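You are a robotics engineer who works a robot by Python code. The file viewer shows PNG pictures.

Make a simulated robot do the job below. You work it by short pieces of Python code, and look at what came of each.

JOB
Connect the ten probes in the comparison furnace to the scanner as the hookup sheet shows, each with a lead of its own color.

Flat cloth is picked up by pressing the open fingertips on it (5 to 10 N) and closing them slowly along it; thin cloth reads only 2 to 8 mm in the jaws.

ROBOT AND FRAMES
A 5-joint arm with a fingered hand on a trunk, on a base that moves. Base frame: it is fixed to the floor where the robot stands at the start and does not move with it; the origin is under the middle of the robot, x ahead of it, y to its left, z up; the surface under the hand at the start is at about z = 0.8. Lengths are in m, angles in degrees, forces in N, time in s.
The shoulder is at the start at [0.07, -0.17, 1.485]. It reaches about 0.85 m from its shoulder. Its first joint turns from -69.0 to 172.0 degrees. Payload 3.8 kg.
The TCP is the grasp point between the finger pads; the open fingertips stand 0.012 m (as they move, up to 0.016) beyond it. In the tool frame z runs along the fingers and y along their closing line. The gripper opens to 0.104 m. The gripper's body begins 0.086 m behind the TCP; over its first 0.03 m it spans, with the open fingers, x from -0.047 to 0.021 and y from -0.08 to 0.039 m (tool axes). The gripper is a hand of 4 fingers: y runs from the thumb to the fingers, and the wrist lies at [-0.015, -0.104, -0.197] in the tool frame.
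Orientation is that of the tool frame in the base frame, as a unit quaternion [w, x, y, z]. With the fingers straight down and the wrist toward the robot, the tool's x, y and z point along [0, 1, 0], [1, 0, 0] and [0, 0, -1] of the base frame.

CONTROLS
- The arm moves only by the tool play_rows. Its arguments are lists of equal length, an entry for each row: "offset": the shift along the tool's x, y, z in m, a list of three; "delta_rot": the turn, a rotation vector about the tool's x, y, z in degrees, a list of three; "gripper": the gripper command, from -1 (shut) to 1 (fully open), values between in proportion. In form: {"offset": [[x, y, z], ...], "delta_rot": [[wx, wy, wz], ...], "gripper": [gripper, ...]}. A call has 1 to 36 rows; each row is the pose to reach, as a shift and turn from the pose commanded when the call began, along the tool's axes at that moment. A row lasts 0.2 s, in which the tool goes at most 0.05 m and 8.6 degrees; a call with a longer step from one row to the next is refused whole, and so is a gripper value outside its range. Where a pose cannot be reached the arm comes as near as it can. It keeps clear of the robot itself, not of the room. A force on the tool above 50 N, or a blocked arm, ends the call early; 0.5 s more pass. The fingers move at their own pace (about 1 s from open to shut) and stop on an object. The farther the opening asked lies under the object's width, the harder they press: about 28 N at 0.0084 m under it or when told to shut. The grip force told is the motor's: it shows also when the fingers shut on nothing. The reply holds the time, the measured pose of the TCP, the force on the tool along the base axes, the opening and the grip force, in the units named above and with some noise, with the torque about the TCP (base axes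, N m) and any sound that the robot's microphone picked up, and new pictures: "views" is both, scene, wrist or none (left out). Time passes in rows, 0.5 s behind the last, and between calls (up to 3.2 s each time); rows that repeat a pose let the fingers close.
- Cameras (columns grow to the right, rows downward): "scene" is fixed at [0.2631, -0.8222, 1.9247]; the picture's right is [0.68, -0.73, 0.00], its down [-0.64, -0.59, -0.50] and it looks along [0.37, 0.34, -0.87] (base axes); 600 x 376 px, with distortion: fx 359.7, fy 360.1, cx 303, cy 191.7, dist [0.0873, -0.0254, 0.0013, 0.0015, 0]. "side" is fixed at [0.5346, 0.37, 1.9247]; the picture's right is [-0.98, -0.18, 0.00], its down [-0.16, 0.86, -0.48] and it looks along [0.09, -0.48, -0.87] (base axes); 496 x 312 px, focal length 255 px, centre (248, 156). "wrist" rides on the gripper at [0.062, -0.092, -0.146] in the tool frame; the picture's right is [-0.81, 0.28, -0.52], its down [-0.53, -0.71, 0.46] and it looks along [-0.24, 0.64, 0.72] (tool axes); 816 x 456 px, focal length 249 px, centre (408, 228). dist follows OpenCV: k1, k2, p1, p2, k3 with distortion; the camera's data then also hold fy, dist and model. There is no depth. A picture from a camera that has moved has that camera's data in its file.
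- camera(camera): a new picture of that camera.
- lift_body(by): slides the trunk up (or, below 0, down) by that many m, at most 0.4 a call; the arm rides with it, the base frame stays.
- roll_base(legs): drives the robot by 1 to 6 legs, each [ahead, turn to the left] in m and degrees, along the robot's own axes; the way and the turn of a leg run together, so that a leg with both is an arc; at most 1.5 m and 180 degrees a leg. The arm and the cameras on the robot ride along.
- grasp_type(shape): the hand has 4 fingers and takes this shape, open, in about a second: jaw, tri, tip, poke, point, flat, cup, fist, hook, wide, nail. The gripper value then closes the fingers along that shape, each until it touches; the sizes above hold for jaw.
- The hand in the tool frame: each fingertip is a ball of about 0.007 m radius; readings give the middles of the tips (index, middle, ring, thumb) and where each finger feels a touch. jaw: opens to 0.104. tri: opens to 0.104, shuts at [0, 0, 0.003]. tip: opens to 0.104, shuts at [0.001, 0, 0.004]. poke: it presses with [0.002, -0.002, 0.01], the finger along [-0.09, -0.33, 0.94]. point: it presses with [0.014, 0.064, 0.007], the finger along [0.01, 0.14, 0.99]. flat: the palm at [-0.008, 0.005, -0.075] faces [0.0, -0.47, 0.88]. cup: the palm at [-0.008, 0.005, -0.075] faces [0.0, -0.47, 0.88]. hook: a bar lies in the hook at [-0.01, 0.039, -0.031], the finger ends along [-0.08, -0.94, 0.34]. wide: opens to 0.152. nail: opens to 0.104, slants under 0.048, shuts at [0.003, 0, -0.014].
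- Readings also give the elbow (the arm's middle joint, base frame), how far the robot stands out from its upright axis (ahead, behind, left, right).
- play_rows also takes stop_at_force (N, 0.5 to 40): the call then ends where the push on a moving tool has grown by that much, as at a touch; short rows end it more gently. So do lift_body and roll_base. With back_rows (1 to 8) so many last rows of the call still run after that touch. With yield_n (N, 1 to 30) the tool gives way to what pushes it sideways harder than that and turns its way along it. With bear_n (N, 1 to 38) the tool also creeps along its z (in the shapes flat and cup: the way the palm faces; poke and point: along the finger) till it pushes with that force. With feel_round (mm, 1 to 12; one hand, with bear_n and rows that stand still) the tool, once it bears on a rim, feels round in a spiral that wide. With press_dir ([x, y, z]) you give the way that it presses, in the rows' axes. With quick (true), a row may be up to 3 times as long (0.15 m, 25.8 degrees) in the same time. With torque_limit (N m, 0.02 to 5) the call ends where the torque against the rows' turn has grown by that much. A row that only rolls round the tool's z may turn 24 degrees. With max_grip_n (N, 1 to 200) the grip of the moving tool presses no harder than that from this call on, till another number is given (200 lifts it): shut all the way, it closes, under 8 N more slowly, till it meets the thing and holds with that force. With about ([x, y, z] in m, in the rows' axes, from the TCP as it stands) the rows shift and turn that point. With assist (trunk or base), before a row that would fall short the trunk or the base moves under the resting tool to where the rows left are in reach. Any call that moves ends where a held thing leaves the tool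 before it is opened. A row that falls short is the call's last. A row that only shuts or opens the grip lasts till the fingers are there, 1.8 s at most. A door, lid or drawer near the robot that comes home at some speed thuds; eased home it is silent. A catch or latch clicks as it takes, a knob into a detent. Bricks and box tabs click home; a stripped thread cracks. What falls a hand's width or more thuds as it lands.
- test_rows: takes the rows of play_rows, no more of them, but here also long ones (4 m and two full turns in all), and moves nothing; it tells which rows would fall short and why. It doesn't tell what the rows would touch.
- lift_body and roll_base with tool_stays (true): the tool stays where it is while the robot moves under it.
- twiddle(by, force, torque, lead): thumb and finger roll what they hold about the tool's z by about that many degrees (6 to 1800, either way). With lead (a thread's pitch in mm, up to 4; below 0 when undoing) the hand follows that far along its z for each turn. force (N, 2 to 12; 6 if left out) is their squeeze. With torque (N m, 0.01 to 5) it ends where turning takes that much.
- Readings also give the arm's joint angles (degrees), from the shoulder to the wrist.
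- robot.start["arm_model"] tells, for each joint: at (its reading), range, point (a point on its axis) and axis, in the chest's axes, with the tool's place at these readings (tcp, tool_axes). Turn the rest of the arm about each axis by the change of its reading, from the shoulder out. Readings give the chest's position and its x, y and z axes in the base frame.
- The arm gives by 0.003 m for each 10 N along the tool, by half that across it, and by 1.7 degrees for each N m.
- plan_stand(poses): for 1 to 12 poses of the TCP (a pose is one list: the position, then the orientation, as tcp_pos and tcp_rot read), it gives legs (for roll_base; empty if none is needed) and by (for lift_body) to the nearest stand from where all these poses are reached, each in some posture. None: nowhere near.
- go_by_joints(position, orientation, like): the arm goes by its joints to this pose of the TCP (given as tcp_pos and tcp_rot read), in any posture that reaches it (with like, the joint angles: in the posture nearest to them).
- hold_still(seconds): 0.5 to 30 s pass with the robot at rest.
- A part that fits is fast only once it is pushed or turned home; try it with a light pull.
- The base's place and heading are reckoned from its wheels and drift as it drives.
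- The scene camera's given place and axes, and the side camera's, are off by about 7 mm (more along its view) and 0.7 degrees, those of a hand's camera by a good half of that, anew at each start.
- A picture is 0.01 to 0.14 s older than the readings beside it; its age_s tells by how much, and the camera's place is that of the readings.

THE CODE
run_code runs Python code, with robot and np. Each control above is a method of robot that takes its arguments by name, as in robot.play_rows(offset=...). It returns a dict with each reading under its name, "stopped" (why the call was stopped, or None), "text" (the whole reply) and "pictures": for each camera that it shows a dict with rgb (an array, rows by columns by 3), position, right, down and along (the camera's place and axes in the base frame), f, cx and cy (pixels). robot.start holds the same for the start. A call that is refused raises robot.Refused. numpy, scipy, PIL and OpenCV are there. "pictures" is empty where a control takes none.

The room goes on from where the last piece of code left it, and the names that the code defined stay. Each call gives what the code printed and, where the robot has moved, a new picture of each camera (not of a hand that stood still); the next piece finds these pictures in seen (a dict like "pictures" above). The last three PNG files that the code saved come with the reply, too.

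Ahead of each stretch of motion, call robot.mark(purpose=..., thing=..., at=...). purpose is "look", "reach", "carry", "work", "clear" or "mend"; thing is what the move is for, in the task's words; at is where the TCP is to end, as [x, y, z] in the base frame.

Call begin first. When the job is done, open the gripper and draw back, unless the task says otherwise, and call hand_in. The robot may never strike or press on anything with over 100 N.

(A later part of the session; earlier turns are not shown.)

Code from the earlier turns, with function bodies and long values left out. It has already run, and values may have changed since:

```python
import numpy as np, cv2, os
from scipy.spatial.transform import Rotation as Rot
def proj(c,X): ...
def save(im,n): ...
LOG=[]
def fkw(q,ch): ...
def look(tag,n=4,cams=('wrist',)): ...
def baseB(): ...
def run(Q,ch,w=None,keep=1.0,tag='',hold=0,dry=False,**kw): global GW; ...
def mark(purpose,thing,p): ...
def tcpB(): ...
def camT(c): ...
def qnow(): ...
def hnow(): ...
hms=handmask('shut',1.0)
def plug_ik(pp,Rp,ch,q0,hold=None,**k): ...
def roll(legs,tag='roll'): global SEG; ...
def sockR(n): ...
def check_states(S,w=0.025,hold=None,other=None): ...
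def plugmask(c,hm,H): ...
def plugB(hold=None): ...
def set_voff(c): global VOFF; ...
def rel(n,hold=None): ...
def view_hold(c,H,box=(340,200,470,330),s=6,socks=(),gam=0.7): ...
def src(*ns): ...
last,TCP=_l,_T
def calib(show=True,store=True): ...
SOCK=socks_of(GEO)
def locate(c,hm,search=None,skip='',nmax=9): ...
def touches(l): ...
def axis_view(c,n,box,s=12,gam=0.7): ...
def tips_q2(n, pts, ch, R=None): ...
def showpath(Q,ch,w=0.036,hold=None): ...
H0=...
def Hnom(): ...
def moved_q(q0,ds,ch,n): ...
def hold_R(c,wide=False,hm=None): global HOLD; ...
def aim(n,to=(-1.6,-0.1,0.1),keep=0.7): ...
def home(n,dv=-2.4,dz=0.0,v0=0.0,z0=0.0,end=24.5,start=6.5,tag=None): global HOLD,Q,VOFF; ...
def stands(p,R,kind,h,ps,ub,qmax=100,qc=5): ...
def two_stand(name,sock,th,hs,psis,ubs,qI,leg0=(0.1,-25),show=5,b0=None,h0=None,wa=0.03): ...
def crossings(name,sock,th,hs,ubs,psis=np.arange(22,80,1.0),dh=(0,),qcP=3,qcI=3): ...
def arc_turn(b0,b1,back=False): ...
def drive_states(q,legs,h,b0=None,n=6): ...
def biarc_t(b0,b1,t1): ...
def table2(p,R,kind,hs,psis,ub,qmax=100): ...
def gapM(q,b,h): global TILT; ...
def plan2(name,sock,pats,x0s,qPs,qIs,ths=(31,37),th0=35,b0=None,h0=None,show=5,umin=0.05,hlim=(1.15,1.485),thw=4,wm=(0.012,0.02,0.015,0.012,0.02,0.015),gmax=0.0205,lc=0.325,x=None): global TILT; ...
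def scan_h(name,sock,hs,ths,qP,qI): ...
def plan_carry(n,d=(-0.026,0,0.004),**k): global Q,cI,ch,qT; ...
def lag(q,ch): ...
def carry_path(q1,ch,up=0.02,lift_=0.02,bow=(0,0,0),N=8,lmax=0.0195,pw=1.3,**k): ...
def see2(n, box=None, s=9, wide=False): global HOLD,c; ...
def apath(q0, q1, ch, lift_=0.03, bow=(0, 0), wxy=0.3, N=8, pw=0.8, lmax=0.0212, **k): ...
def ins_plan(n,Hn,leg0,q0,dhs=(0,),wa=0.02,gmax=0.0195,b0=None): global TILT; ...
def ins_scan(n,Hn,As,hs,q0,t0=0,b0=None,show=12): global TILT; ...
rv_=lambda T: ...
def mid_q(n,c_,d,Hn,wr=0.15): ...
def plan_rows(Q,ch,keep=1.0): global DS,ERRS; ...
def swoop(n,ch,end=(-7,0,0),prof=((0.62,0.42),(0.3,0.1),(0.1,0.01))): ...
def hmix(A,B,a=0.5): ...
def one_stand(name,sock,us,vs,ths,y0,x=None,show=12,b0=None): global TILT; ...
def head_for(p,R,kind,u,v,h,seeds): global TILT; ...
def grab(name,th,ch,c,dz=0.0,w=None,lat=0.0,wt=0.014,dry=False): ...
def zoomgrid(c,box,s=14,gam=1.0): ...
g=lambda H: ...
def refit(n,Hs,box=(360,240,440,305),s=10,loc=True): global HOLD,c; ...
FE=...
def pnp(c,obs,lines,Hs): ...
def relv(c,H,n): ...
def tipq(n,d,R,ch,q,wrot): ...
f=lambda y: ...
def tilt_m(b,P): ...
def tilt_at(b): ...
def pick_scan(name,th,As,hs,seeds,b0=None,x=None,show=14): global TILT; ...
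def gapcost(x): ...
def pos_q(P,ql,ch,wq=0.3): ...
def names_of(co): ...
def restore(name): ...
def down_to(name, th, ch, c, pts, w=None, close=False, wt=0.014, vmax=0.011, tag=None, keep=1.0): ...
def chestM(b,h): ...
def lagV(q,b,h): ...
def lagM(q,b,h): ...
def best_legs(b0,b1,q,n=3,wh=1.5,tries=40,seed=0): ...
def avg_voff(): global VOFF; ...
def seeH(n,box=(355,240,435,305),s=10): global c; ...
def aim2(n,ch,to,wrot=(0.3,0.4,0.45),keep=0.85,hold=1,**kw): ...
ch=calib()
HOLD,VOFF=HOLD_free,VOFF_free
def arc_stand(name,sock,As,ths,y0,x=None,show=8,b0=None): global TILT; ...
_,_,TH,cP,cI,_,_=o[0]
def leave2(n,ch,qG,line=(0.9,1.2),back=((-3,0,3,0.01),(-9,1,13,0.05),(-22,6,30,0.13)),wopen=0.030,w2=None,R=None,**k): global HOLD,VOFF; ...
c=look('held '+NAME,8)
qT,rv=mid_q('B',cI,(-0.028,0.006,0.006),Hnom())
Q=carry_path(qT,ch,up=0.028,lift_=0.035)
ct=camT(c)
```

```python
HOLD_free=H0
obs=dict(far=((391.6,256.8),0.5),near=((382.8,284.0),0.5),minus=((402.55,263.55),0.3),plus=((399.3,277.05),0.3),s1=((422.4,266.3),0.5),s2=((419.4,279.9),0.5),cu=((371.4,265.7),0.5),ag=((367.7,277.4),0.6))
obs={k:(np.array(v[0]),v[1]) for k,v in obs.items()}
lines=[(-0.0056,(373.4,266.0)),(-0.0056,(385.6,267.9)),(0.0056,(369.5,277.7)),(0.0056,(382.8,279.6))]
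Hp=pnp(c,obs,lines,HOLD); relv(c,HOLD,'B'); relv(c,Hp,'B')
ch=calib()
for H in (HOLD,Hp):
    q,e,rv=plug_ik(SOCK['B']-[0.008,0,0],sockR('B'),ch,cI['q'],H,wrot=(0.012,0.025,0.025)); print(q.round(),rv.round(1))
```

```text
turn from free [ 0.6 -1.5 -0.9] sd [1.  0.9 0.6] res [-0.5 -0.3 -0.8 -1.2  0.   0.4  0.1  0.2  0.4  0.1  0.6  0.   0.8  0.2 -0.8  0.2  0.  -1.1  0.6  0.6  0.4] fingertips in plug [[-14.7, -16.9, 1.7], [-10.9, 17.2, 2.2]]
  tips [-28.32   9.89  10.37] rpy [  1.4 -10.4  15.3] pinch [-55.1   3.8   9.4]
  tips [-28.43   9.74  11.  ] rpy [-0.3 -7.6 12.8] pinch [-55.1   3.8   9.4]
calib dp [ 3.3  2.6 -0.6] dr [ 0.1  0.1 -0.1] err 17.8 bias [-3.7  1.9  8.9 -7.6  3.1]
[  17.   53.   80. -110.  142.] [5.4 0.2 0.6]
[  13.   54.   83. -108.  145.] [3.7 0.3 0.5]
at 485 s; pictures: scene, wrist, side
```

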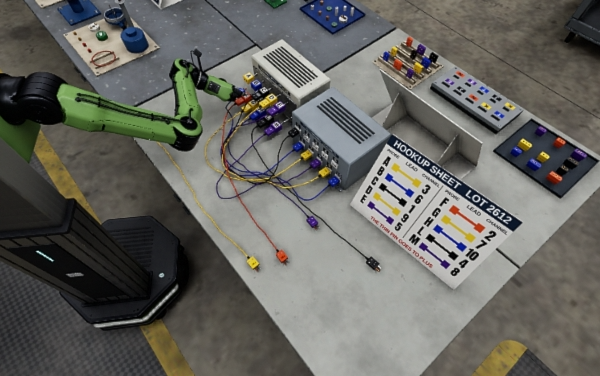

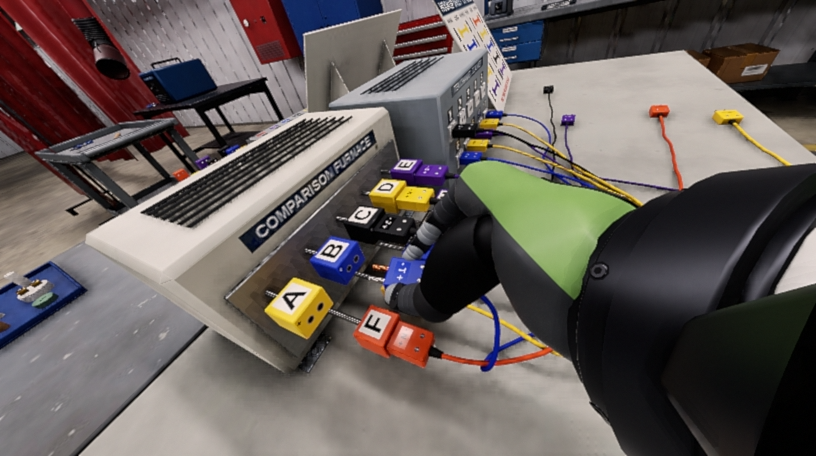

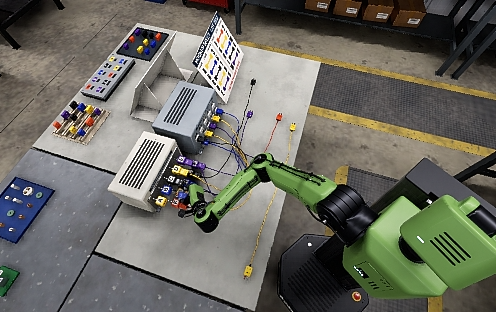

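```python
HOLD=Hp; set_voff(c)
for dh in (-0.04,-0.02,0,0.02,0.04,0.06):
    ch_=(ch[0]+[0,0,dh],ch[1]); out=[]
    for du in (-0.0225,-0.0145,0):
        q,e,rv=plug_ik(SOCK['B']+[du,0,0],sockR('B'),ch_,cI['q'],HOLD,wrot=(0.012,0.025,0.025)); out.append((q.round().tolist(),rv.round(1).tolist(),round(lagM(q,baseB(),hnow()+dh)*1000)))
    print(dh,out)
_=ins_scan('B',HOLD,[0.0],[hnow(),hnow()+0.02],cI['q'])
```

```text
-0.04 [([11.0, 57.0, 91.0, -114.0, 144.0], [0.8, -1.3, 1.4], 12), ([14.0, 56.0, 88.0, -114.0, 143.0], [1.8, 0.1, 0.3], 13), ([17.0, 56.0, 85.0, -111.0, 141.0], [2.9, 0.1, 0.4], 13)]
-0.02 [([12.0, 55.0, 89.0, -113.0, 145.0], [1.9, 0.1, 0.2], 14), ([13.0, 55.0, 87.0, -112.0, 144.0], [2.5, 0.2, 0.3], 14), ([15.0, 55.0, 83.0, -109.0, 143.0], [3.6, 0.2, 0.5], 15)]
0 [([11.0, 54.0, 87.0, -110.0, 147.0], [2.8, 0.2, 0.3], 15), ([12.0, 54.0, 85.0, -109.0, 146.0], [3.3, 0.2, 0.4], 15), ([14.0, 54.0, 81.0, -106.0, 145.0], [4.3, 0.3, 0.5], 16)]
0.02 [([10.0, 53.0, 85.0, -108.0, 148.0], [3.7, 0.3, 0.4], 17), ([11.0, 52.0, 83.0, -106.0, 147.0], [4.2, 0.3, 0.5], 17), ([14.0, 52.0, 79.0, -103.0, 146.0], [5.2, 0.4, 0.6], 18)]
0.04 [([9.0, 51.0, 83.0, -105.0, 149.0], [4.8, 0.5, 0.5], 19), ([10.0, 51.0, 81.0, -103.0, 149.0], [5.3, 0.5, 0.6], 20), ([13.0, 51.0, 77.0, -100.0, 147.0], [6.2, 0.5, 0.7], 21)]
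0.06 [([9.0, 50.0, 81.0, -101.0, 151.0], [6.0, 0.6, 0.6], 21), ([10.0, 50.0, 79.0, -100.0, 150.0], [6.4, 0.6, 0.6], 22), ([12.0, 50.0, 75.0, -97.0, 148.0], [7.3, 0.7, 0.7], 24)]
0.442 a 0.000 t 2.5 h 1.240 b [ 0.094  0.214 59.299] q [  10.   56.   82. -109.  147.] k [ 0.7  1.4 -0.5] ax [-0.8 -0.3 -0.5] s 0.18 gap 19 qc 3.1 tot 3.4
0.442 a 0.000 t 3.1 h 1.260 b [ 0.094  0.214 59.978] q [   9.   55.   80. -106.  149.] k [ 0.7  1.3 -0.5] ax [-0.8 -0.3 -0.4] s 0.18 gap 22 qc 1.9 tot 4.2
at 485 s; pictures: none, as the robot has not moved
```

```python
cI=_[0]; S=drive_states(qnow(),[(0,2.5)],hnow()); print(check_states(S,0.02,HOLD))
mark('carry','blue lead, plug for probe B',fkw(*S[-1])[2]); roll([(0,2.5)])
c=look('at B',8); locate(c,plugmask(c,hms,HOLD),nmax=8); set_voff(c); rel('B'); ch=calib()
q,e,rv=plug_ik(SOCK['B']-[0.0145,0,0],sockR('B'),ch,cI['q'],HOLD,wrot=(0.012,0.025,0.025)); print(q.round(),rv.round(1))
save(view_hold(c,HOLD,box=(360,240,440,310),s=10),'a.png')
```

```text
gear 0.011 plug C bench 0.098 arm 0.17
tcpB [0.8647 0.2063 0.9163] q [  -5.    59.8  101.4 -104.7  154.1] F [0.2143 0.6357 0.4   ] w 0.019 ff 12.8 base [ 0.097  0.215 59.233] tilt [ 1.94 -1.1 ] stop None
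located: shift [-0.3  0.3  0.2] view [-0.   0.  -0.5  0.4  0.3  0. ] px {'A': 0.15, 'B': 0.28, 'C': 0.03, 'D': 0.31}
pin tips from B: mm [-27.67  44.76  11.53] roll,pitch,yaw [-0.1 -7.6 15.5]
calib dp [-0.1  0.5 -3.5] dr [0.1 0.1 0.1] err 15.3 bias [-2.6  1.8  8.4 -7.4  2.3]
[   9.   56.   84. -110.  148.] [-0.8 -0.1 -0.1]
at 486 s; pictures: scene, wrist, side, a.png
```

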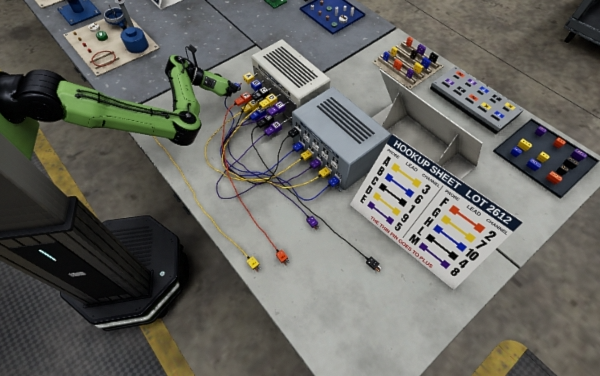

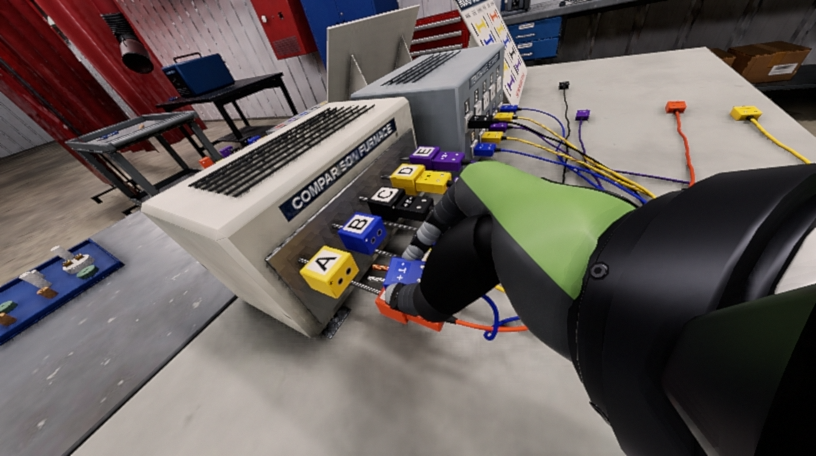

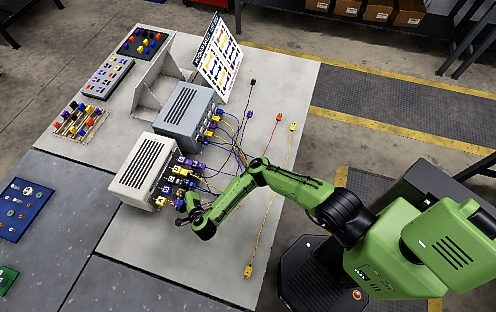

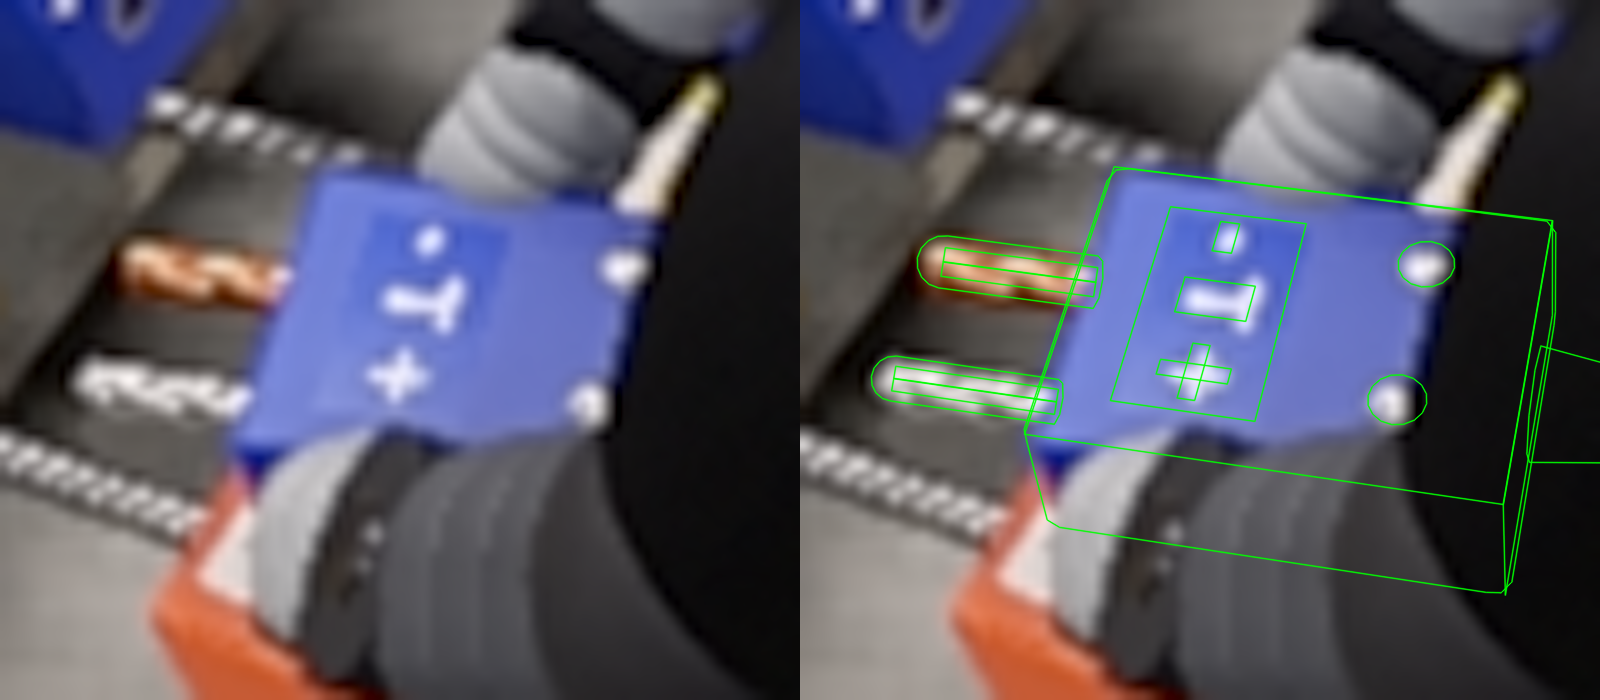

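```python
cI['q']=q
Q=swoop('B',ch,end=(-7,0.85,1.5),prof=((0.72,0.5),(0.42,0.14),(0.15,0.02))); showpath(Q,ch,0.02,HOLD); run(Q,ch,keep=0.6,dry=True); print(ERRS)
if max(ERRS)<=22:
    mark('carry','blue lead, plug for probe B',fkw(Q[-1],ch)[2]); r=run(Q,ch,keep=0.6,tag='line up B',hold=1,max_grip_n=14)
    seeH('B')
```

```text
end [   8.   56.   86. -112.  148.] [-1.3 -0.1 -0.2]
[[0.87, 0.2, 0.91], [0.87, 0.18, 0.91], [0.88, 0.17, 0.91], [0.88, 0.17, 0.91]]
[[-4.0, 59.0, 99.0, -106.0, 154.0], [5.0, 57.0, 88.0, -111.0, 149.0]]
8 rows gear -0.001 fu bench 0.098 arm 0.17 max gap 0.017
dry ok 8 (np.float64(0.009141118872640696), np.float64(3.171944993708504))
[15, 15, 14, 14, 14, 14, 14, 14]
[line up B] 9 rows; miss mm [-1.2 -1.6 -3.1] deg [-0.29  0.22 -0.29]
tcpB [0.8821 0.1692 0.9071] q [   7.8   56.    86.  -112.4  148.2] F [-0.198  -0.0283  0.3   ] w 0.0191 ff 6.0 base [ 0.096  0.212 59.444] tilt [ 1.94 -1.13] stop None
['touch: [[-0.0005, 0.0119, 0.0039], -, -, [0.0028, -0.0133, 0.0039]]']
located: shift [ 0.1 -0.8  0.1] view [-0.1 -0.6 -0.1 -0.   0.  -0. ] px {'A': 0.21, 'B': 0.38, 'F': 0.35, 'C': 0.12, 'D': 0.63}
voff [-0.1 -0.6 -0.1]
pin tips from B: mm [-8.29 -2.28 -1.09] roll,pitch,yaw [-1.6  0.1 -0.4]
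at 488 s; pictures: scene, wrist, side, a.png, b.png
```

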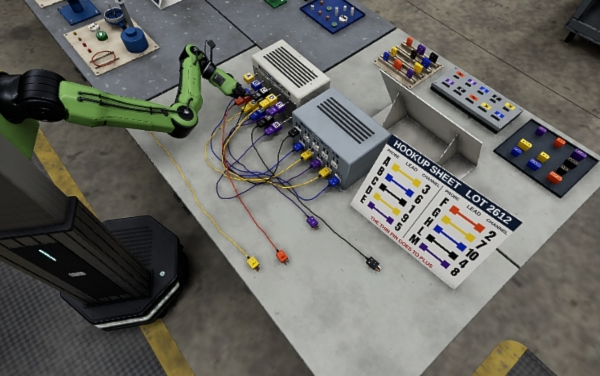

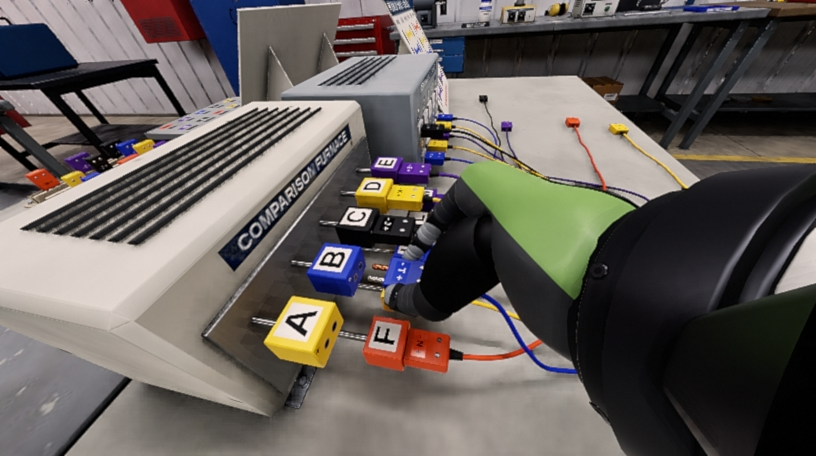

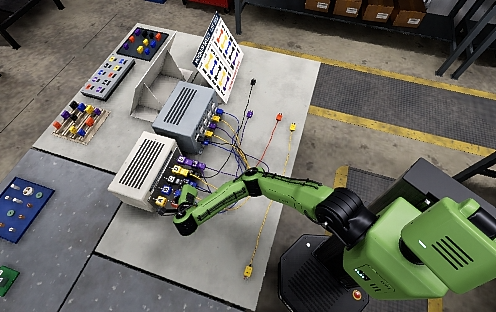

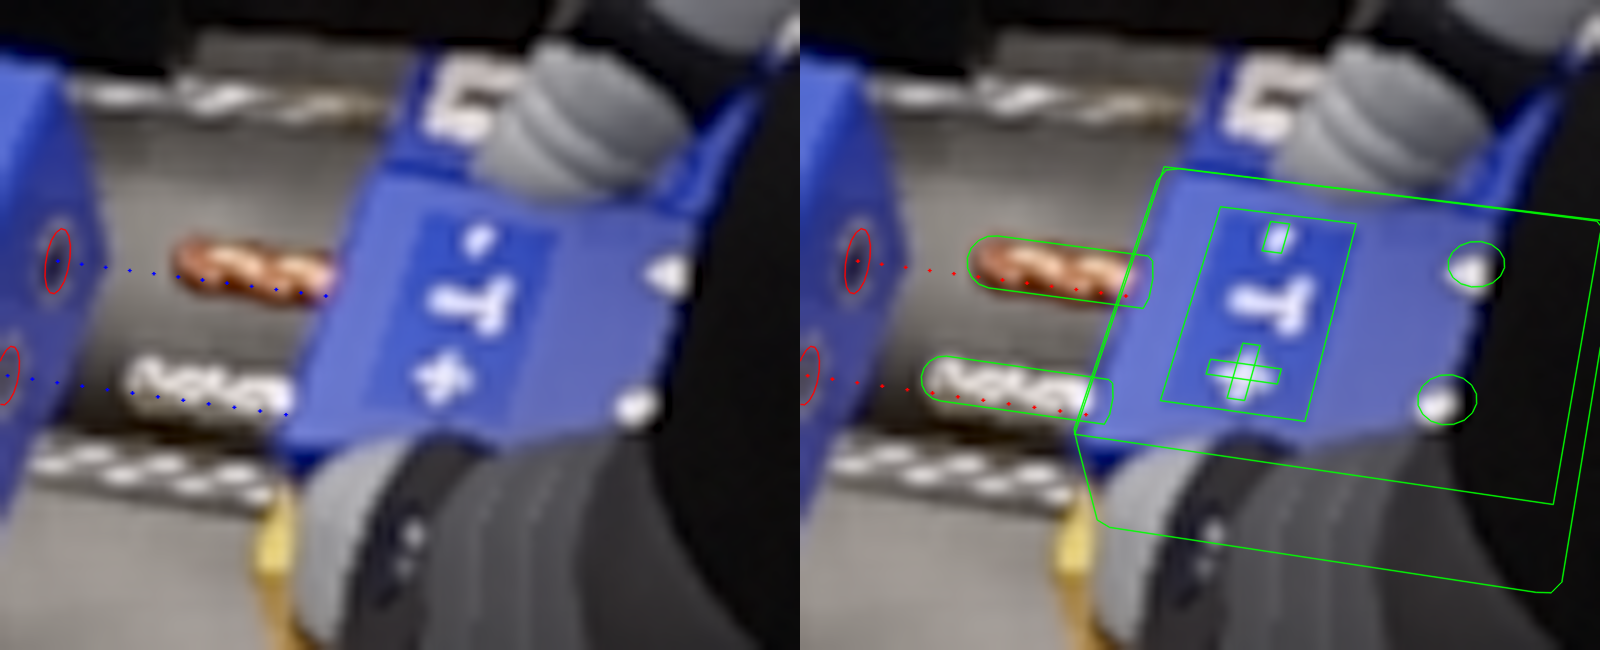

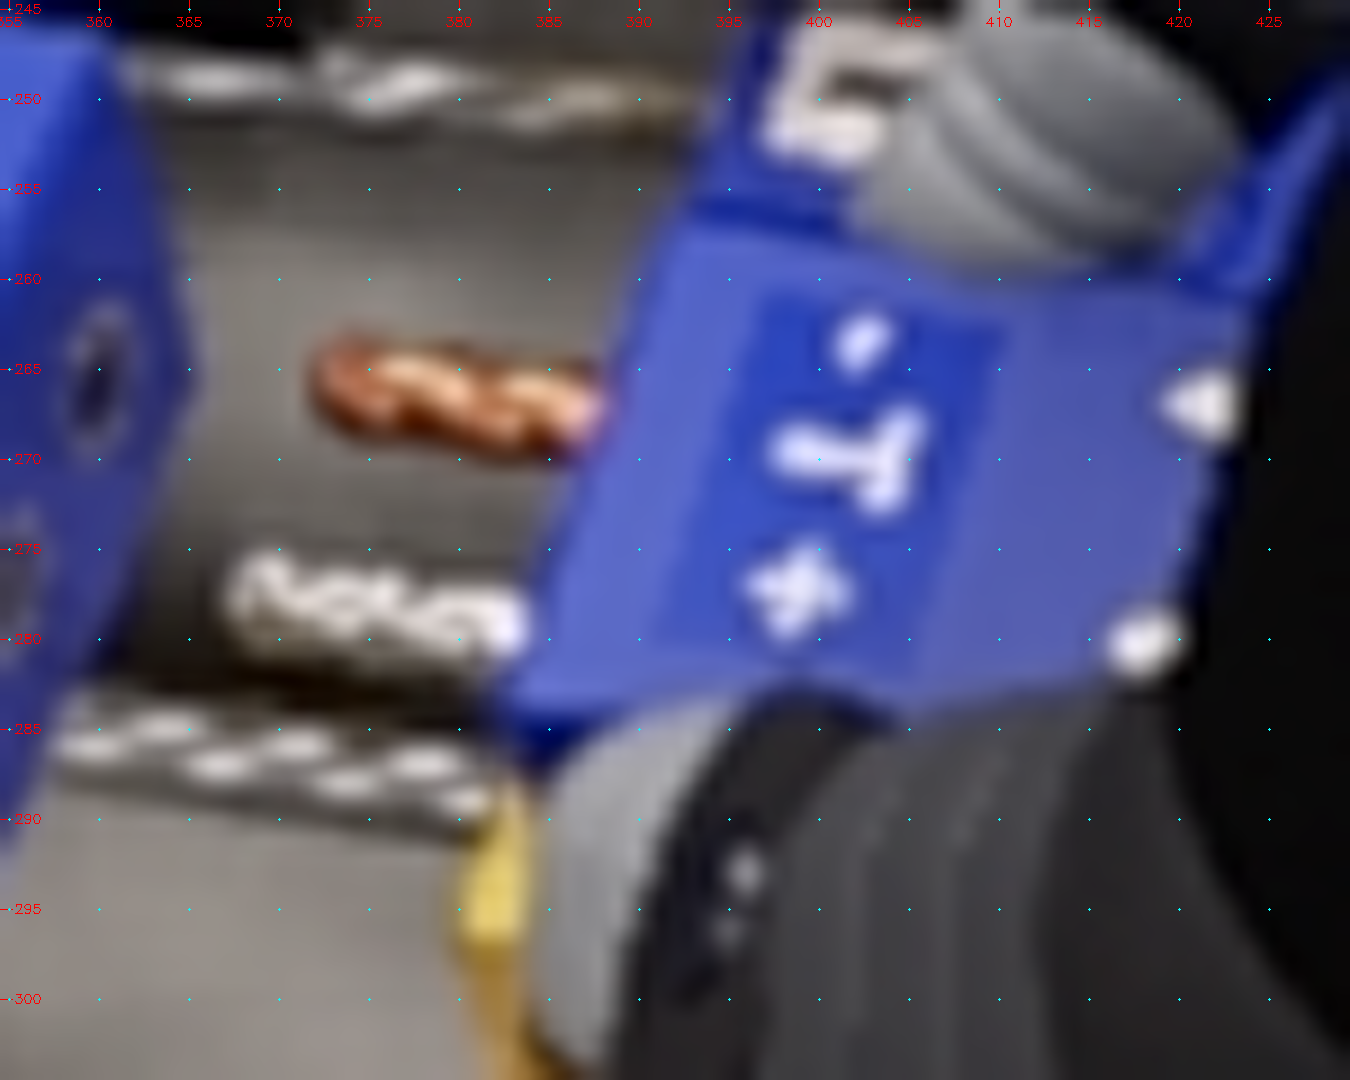

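```python
def ob(**k): return {n:(np.array(v[:2],float),v[2]) for n,v in k.items()}
HOLD_free=HOLD
obs=ob(far=(391.8,256.8,0.6),near=(381.8,283.9,0.5),minus=(402.4,263.55,0.3),plus=(398.7,277.3,0.3),s1=(421.8,267.0,0.5),s2=(418.9,280.05,0.5),cu=(371.7,265.5,0.4),ag=(367.05,277.8,0.4))
lines=[(-0.0056,(373.9,265.8)),(-0.0056,(386.2,267.5)),(0.0056,(369.2,278.0)),(0.0056,(381.7,279.6))]
Hp=pnp(c,obs,lines,HOLD); relv(c,HOLD,'B'); relv(c,Hp,'B'); print(touches(c['rd']))
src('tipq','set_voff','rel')
```

```text
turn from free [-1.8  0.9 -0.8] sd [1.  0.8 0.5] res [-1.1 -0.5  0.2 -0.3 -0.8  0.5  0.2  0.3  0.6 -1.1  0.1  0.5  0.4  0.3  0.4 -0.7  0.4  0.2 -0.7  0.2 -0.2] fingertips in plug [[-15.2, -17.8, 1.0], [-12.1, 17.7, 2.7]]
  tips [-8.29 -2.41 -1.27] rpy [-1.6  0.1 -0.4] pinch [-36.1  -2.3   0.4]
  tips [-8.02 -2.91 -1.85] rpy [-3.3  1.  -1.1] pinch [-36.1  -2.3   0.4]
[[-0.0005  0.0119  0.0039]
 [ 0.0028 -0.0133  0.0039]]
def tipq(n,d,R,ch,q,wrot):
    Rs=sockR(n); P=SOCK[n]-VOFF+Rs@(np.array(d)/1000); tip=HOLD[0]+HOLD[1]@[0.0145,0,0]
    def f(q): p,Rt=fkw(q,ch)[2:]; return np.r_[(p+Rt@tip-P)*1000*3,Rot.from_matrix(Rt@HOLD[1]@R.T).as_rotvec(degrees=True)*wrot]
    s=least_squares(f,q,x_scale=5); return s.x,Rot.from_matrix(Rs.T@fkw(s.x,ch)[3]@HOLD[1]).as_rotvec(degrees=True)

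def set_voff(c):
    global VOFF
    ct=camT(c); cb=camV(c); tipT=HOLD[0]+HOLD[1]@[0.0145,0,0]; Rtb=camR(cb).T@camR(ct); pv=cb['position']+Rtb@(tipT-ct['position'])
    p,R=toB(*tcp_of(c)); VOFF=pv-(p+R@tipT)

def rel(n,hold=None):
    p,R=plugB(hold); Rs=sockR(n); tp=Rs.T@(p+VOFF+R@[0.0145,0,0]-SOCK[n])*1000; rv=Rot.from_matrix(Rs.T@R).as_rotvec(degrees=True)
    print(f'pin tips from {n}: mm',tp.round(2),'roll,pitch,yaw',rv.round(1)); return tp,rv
at 488 s; pictures: none, as the robot has not moved
```

```python
def mixH(A,B,s=0.5):
    tA,tB=A[0]+A[1]@[0.0145,0,0],B[0]+B[1]@[0.0145,0,0]; R=Rot.from_rotvec(s*Rot.from_matrix(B[1]@A[1].T).as_rotvec()).as_matrix()@A[1]; return (tA+(tB-tA)*s-R@[0.0145,0,0],R)
HOLD=mixH(HOLD,Hp,0.6); avg_voff(); rel('B'); ch=calib()
mark('work','blue lead, plug into probe B',tcpB()[0]+[0.006,0.003,0.003]); r=aim2('B',ch,(-2,0.85,1.3)); seeH('B',box=(345,240,430,305))
```

```text
pin tips from B: mm [-8.12 -2.58 -1.45] roll,pitch,yaw [-2.6  0.6 -0.8]
calib dp [1.4 4.7 1.7] dr [ 0.4 -0.3  0.6] err 16.8 bias [-3.4  0.8  7.8 -7.4  2.7]
end turn [-1.7 -0.3 -0.4]
[aim B] 4 rows; miss mm [-1.6 -2.4 -0.1] deg [-0.17 -0.15  0.11]
tcpB [0.8866 0.1691 0.9092] q [   8.    56.2   85.8 -111.1  148.7] F [ 0.2265 -0.1694  0.2   ] w 0.0191 ff 6.3 base [ 0.096  0.211 59.506] tilt [ 1.93 -1.13] stop None
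['touch: [[0.0, 0.012, 0.0036], -, -, [0.004, -0.0125, 0.0041]]']
located: shift [ 0.3  0.4 -0. ] view [ 0.6  0.4  0.4  0.3 -0.7  0.3] px {'A': 0.1, 'B': 0.34, 'C': 0.15, 'F': 0.38, 'D': 0.87}
voff [0.7 0.5 0.4]
pin tips from B: mm [-2.52 -0.33  1.26] roll,pitch,yaw [-1.8 -0.5 -0.3]
at 490 s; pictures: scene, wrist, side, a.png, b.png
```

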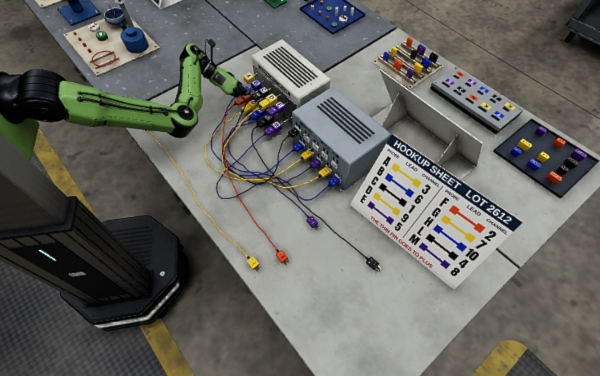

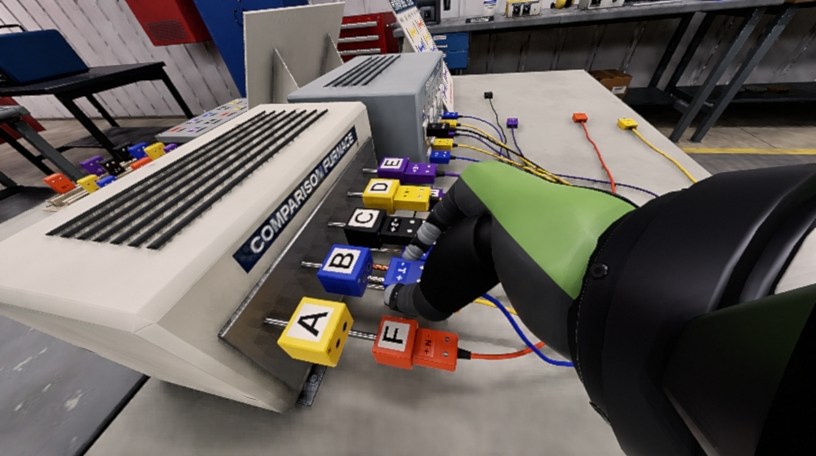

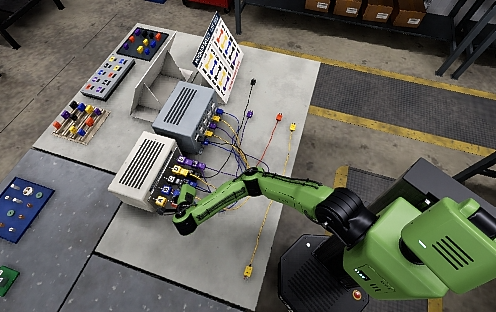

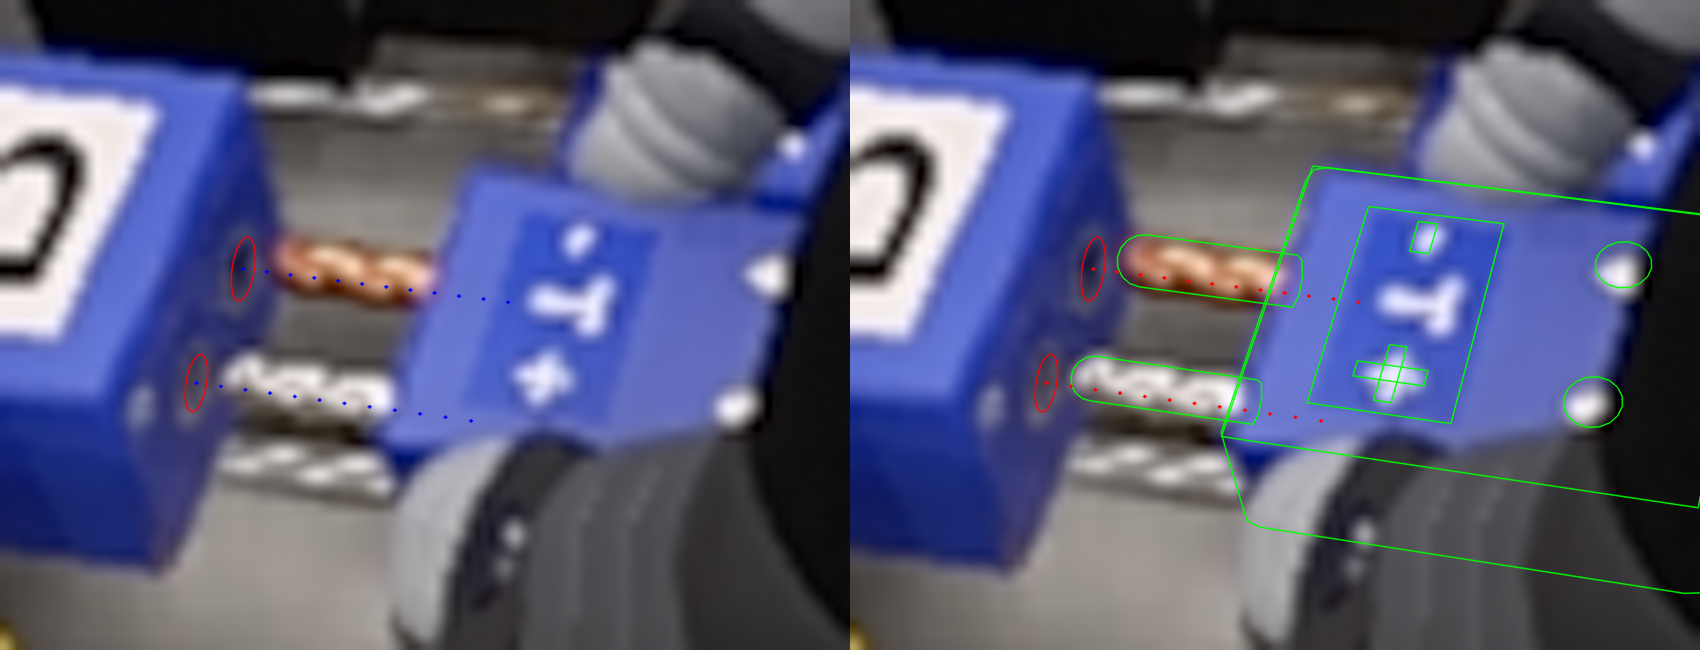

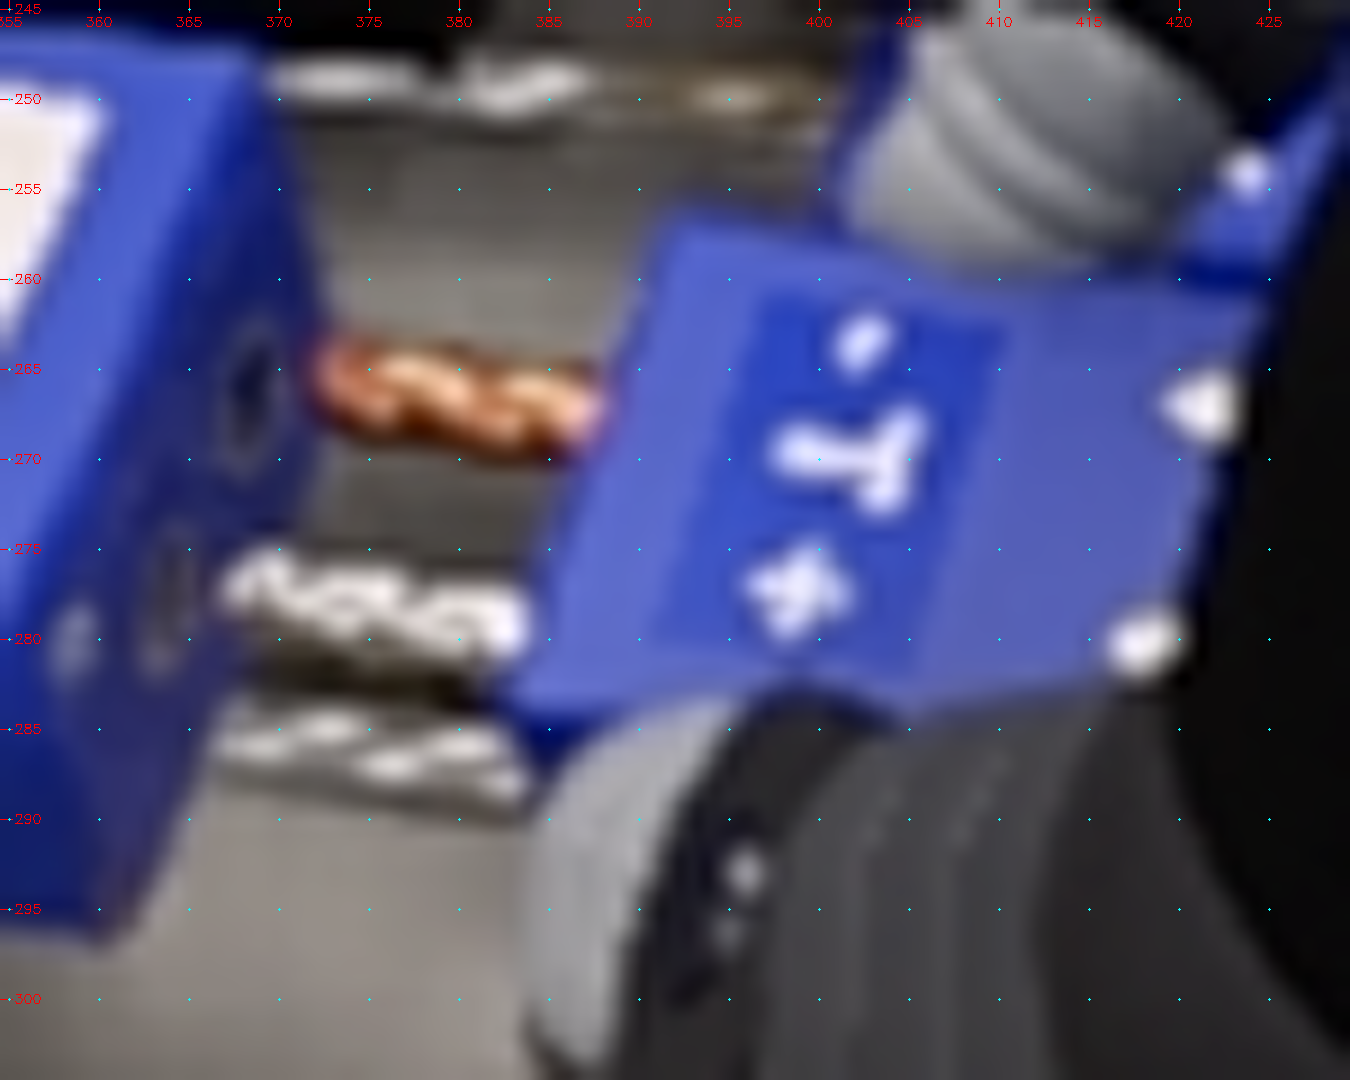

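```python
ch=calib(); Rk=plugB()[1]
Q=tips_q2('B',[(-1.9,0.6,1.25),(-1.1,1.05,1.25)],ch,R=Rk); r=run(Q,ch,tag='aim B',hold=1,keep=1.0); seeH('B',box=(345,240,430,305))
```

```text
calib dp [2.4 4.6 2.1] dr [ 0.6 -0.1  0.4] err 18.6 bias [-4.   1.   8.4 -7.5  3. ]
[aim B] 3 rows; miss mm [0.1 0.1 1.4] deg [-0.01 -0.04 -0.18]
tcpB [0.8884 0.1709 0.9105] q [   8.5   56.1   85.3 -110.7  148.6] F [0.9898 0.1426 0.8   ] w 0.0191 ff 6.2 base [ 0.096  0.211 59.498] tilt [ 1.94 -1.13] stop None
['touch: [[0.0003, 0.0124, 0.0041], -, -, [0.0014, -0.0129, 0.0039]]']
located: shift [ 0.4 -0.   0. ] view [ 0.5 -0.  -1.4  1.1 -0.5  0.6] px {'A': 0.24, 'B': 0.41, 'C': 0.1, 'F': 0.38, 'D': 0.62}
voff [ 0.6  0.2 -1.5]
pin tips from B: mm [-0.82  1.27  1.45] roll,pitch,yaw [-1.5 -0.5 -0.4]
at 490 s; pictures: scene, wrist, side, a.png, b.png
```

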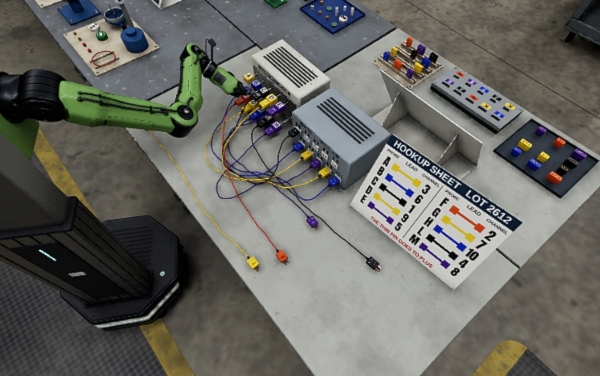

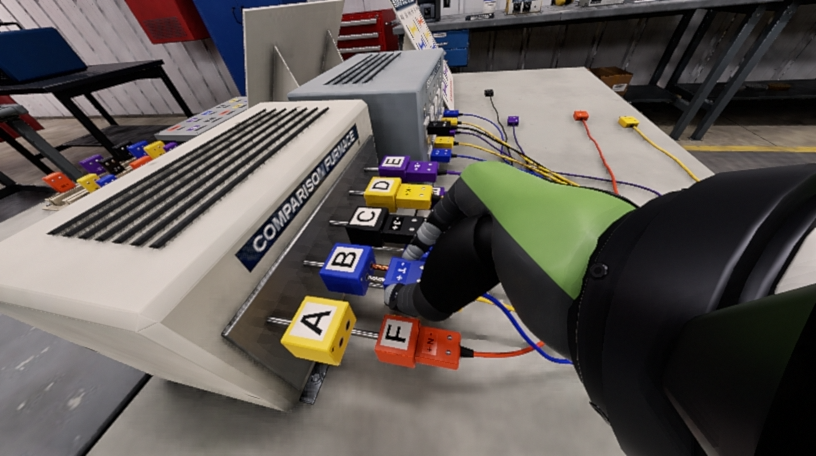

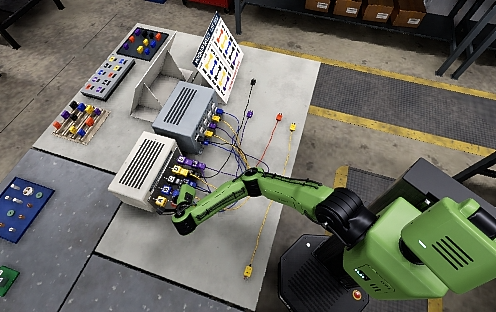

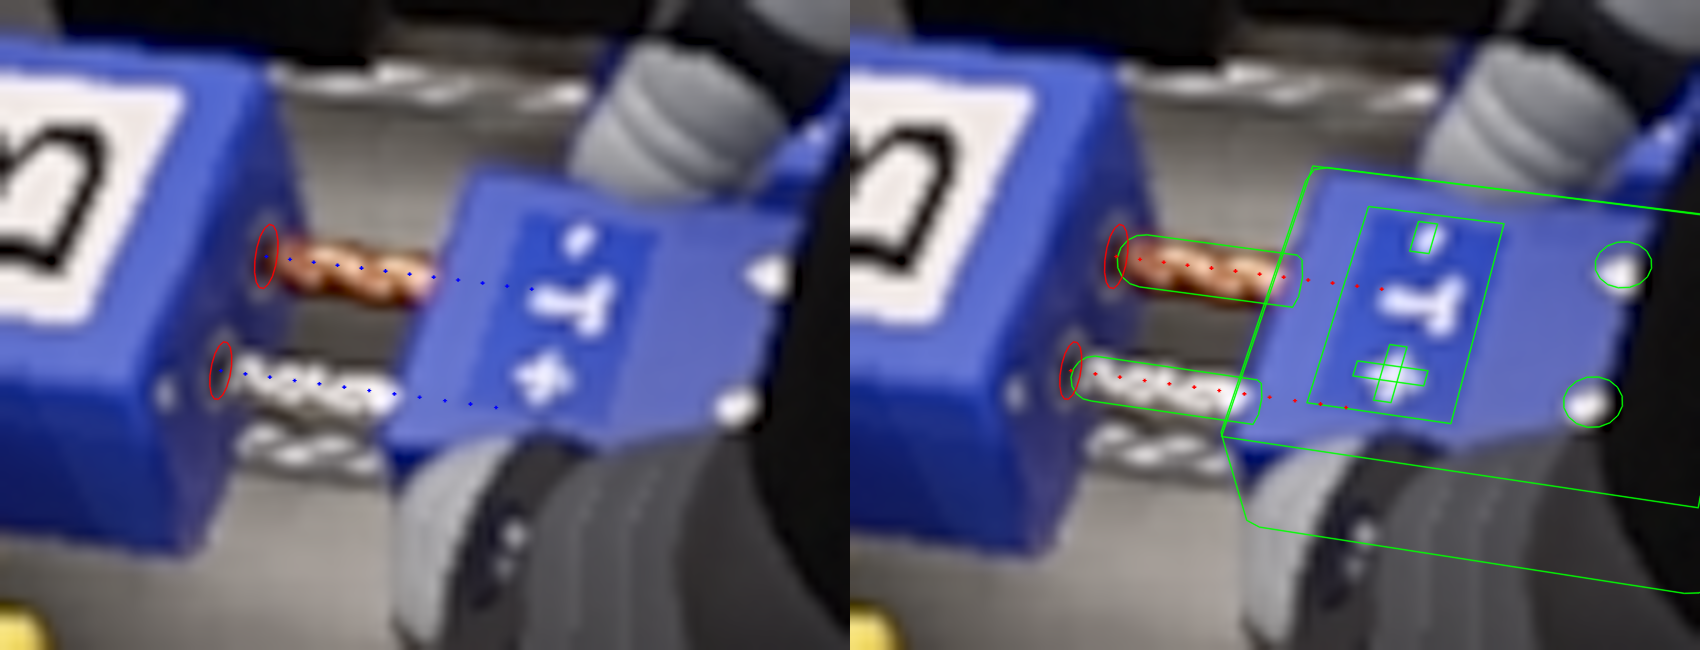

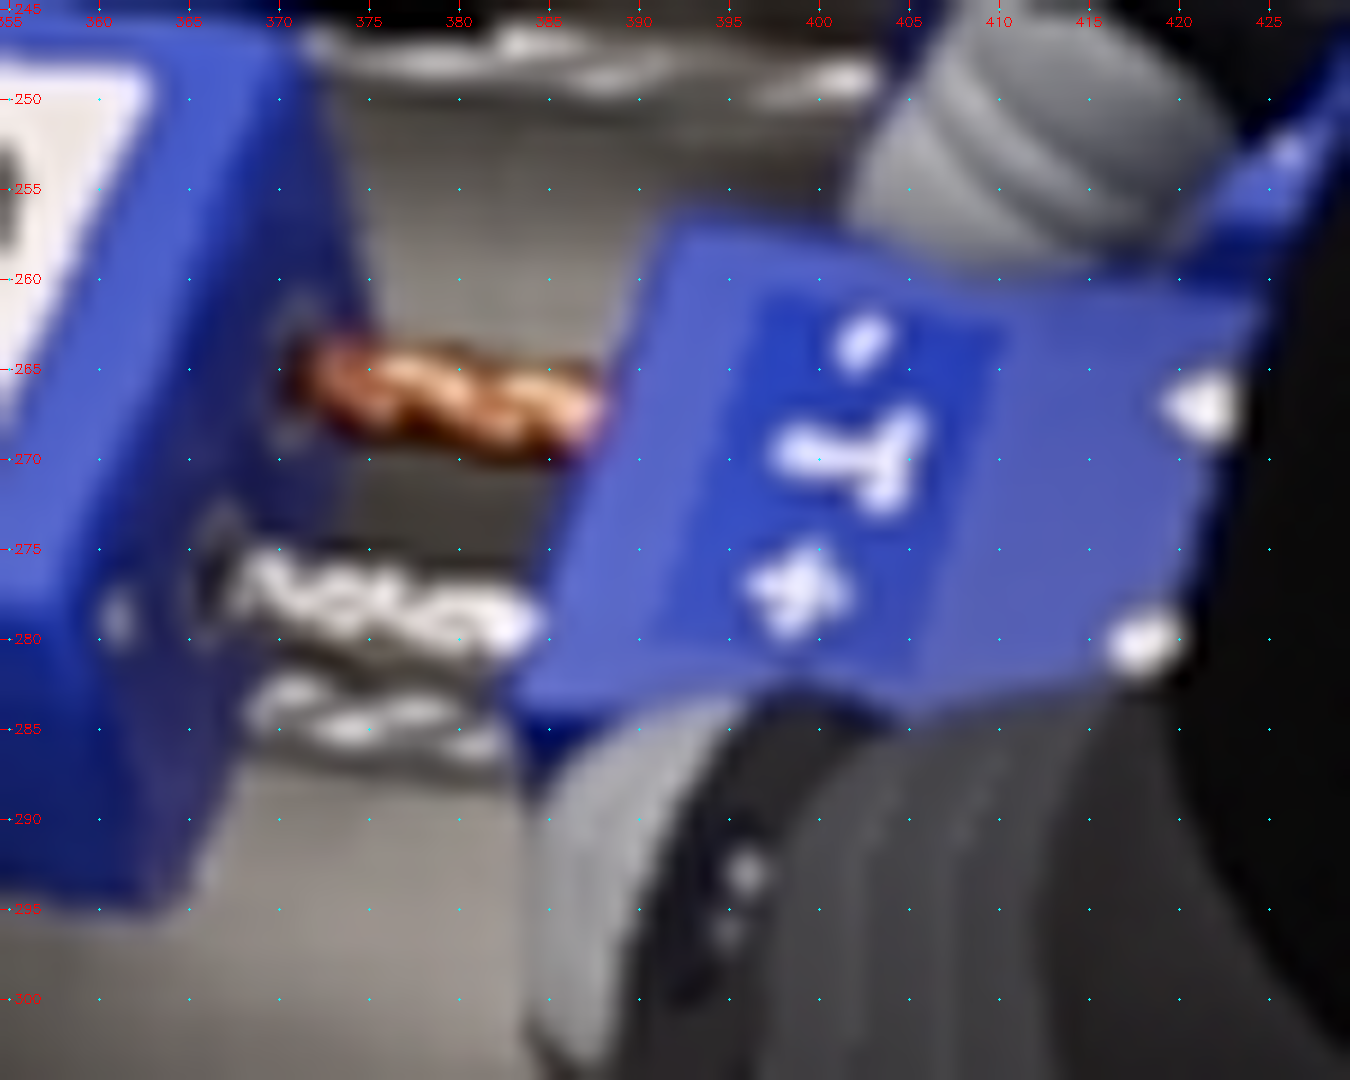

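```python
ch=calib(); HOLD_free=HOLD; VOFF_free=VOFF.copy(); Rk=plugB()[1]
Q=tips_q2('B',[(0.6,1.1,1.4),(2.2,1.05,1.4),(4,1.05,1.4)],ch,R=Rk); r=run(Q,ch,tag='feed B',hold=1,keep=1.0)
c=look('at B',8); locate(c,plugmask(c,hms,HOLD),nmax=8); relv(c,HOLD,'B'); save(axis_view(c,'B',(345,240,430,305),10),'a.png'); print(robot.camera(camera='wrist')['text'][:0], last['text'].split('\n')[3:5])
```

```text
calib dp [2.4 4.9 0.6] dr [ 0.6 -0.   0.5] err 18.5 bias [-3.9  1.   8.4 -7.8  3. ]
[feed B] 4 rows; miss mm [ 0.6  0.5 -1.2] deg [ 0.14  0.1  -0.09]
tcpB [0.8941 0.1711 0.9092] q [   9.4   55.9   84.  -110.   148.1] F [-1.4117 -1.4168  0.3   ] w 0.0191 ff 6.0 base [ 0.096  0.211 59.533] tilt [ 1.92 -1.13] stop None
['touch: [[0.0, 0.0132, 0.0039], -, -, [0.0018, -0.0136, 0.0034]]']
located: shift [-0.1  0.  -0. ] view [-0.2  0.1 -0.3  0.7  0.1 -0.1] px {'A': 0.15, 'B': 0.31, 'C': 0.06, 'F': 0.4, 'D': 0.94}
  tips [3.65 1.16 0.81] rpy [-1.1 -0.3 -0.5] pinch [-24.4   1.3   2.4]
 ['wrist_force: [-1.6, -1.2, 0.3]', 'ft_torque: [0.03, 0.0, -0.01]']
at 491 s; pictures: scene, wrist, side, a.png
```

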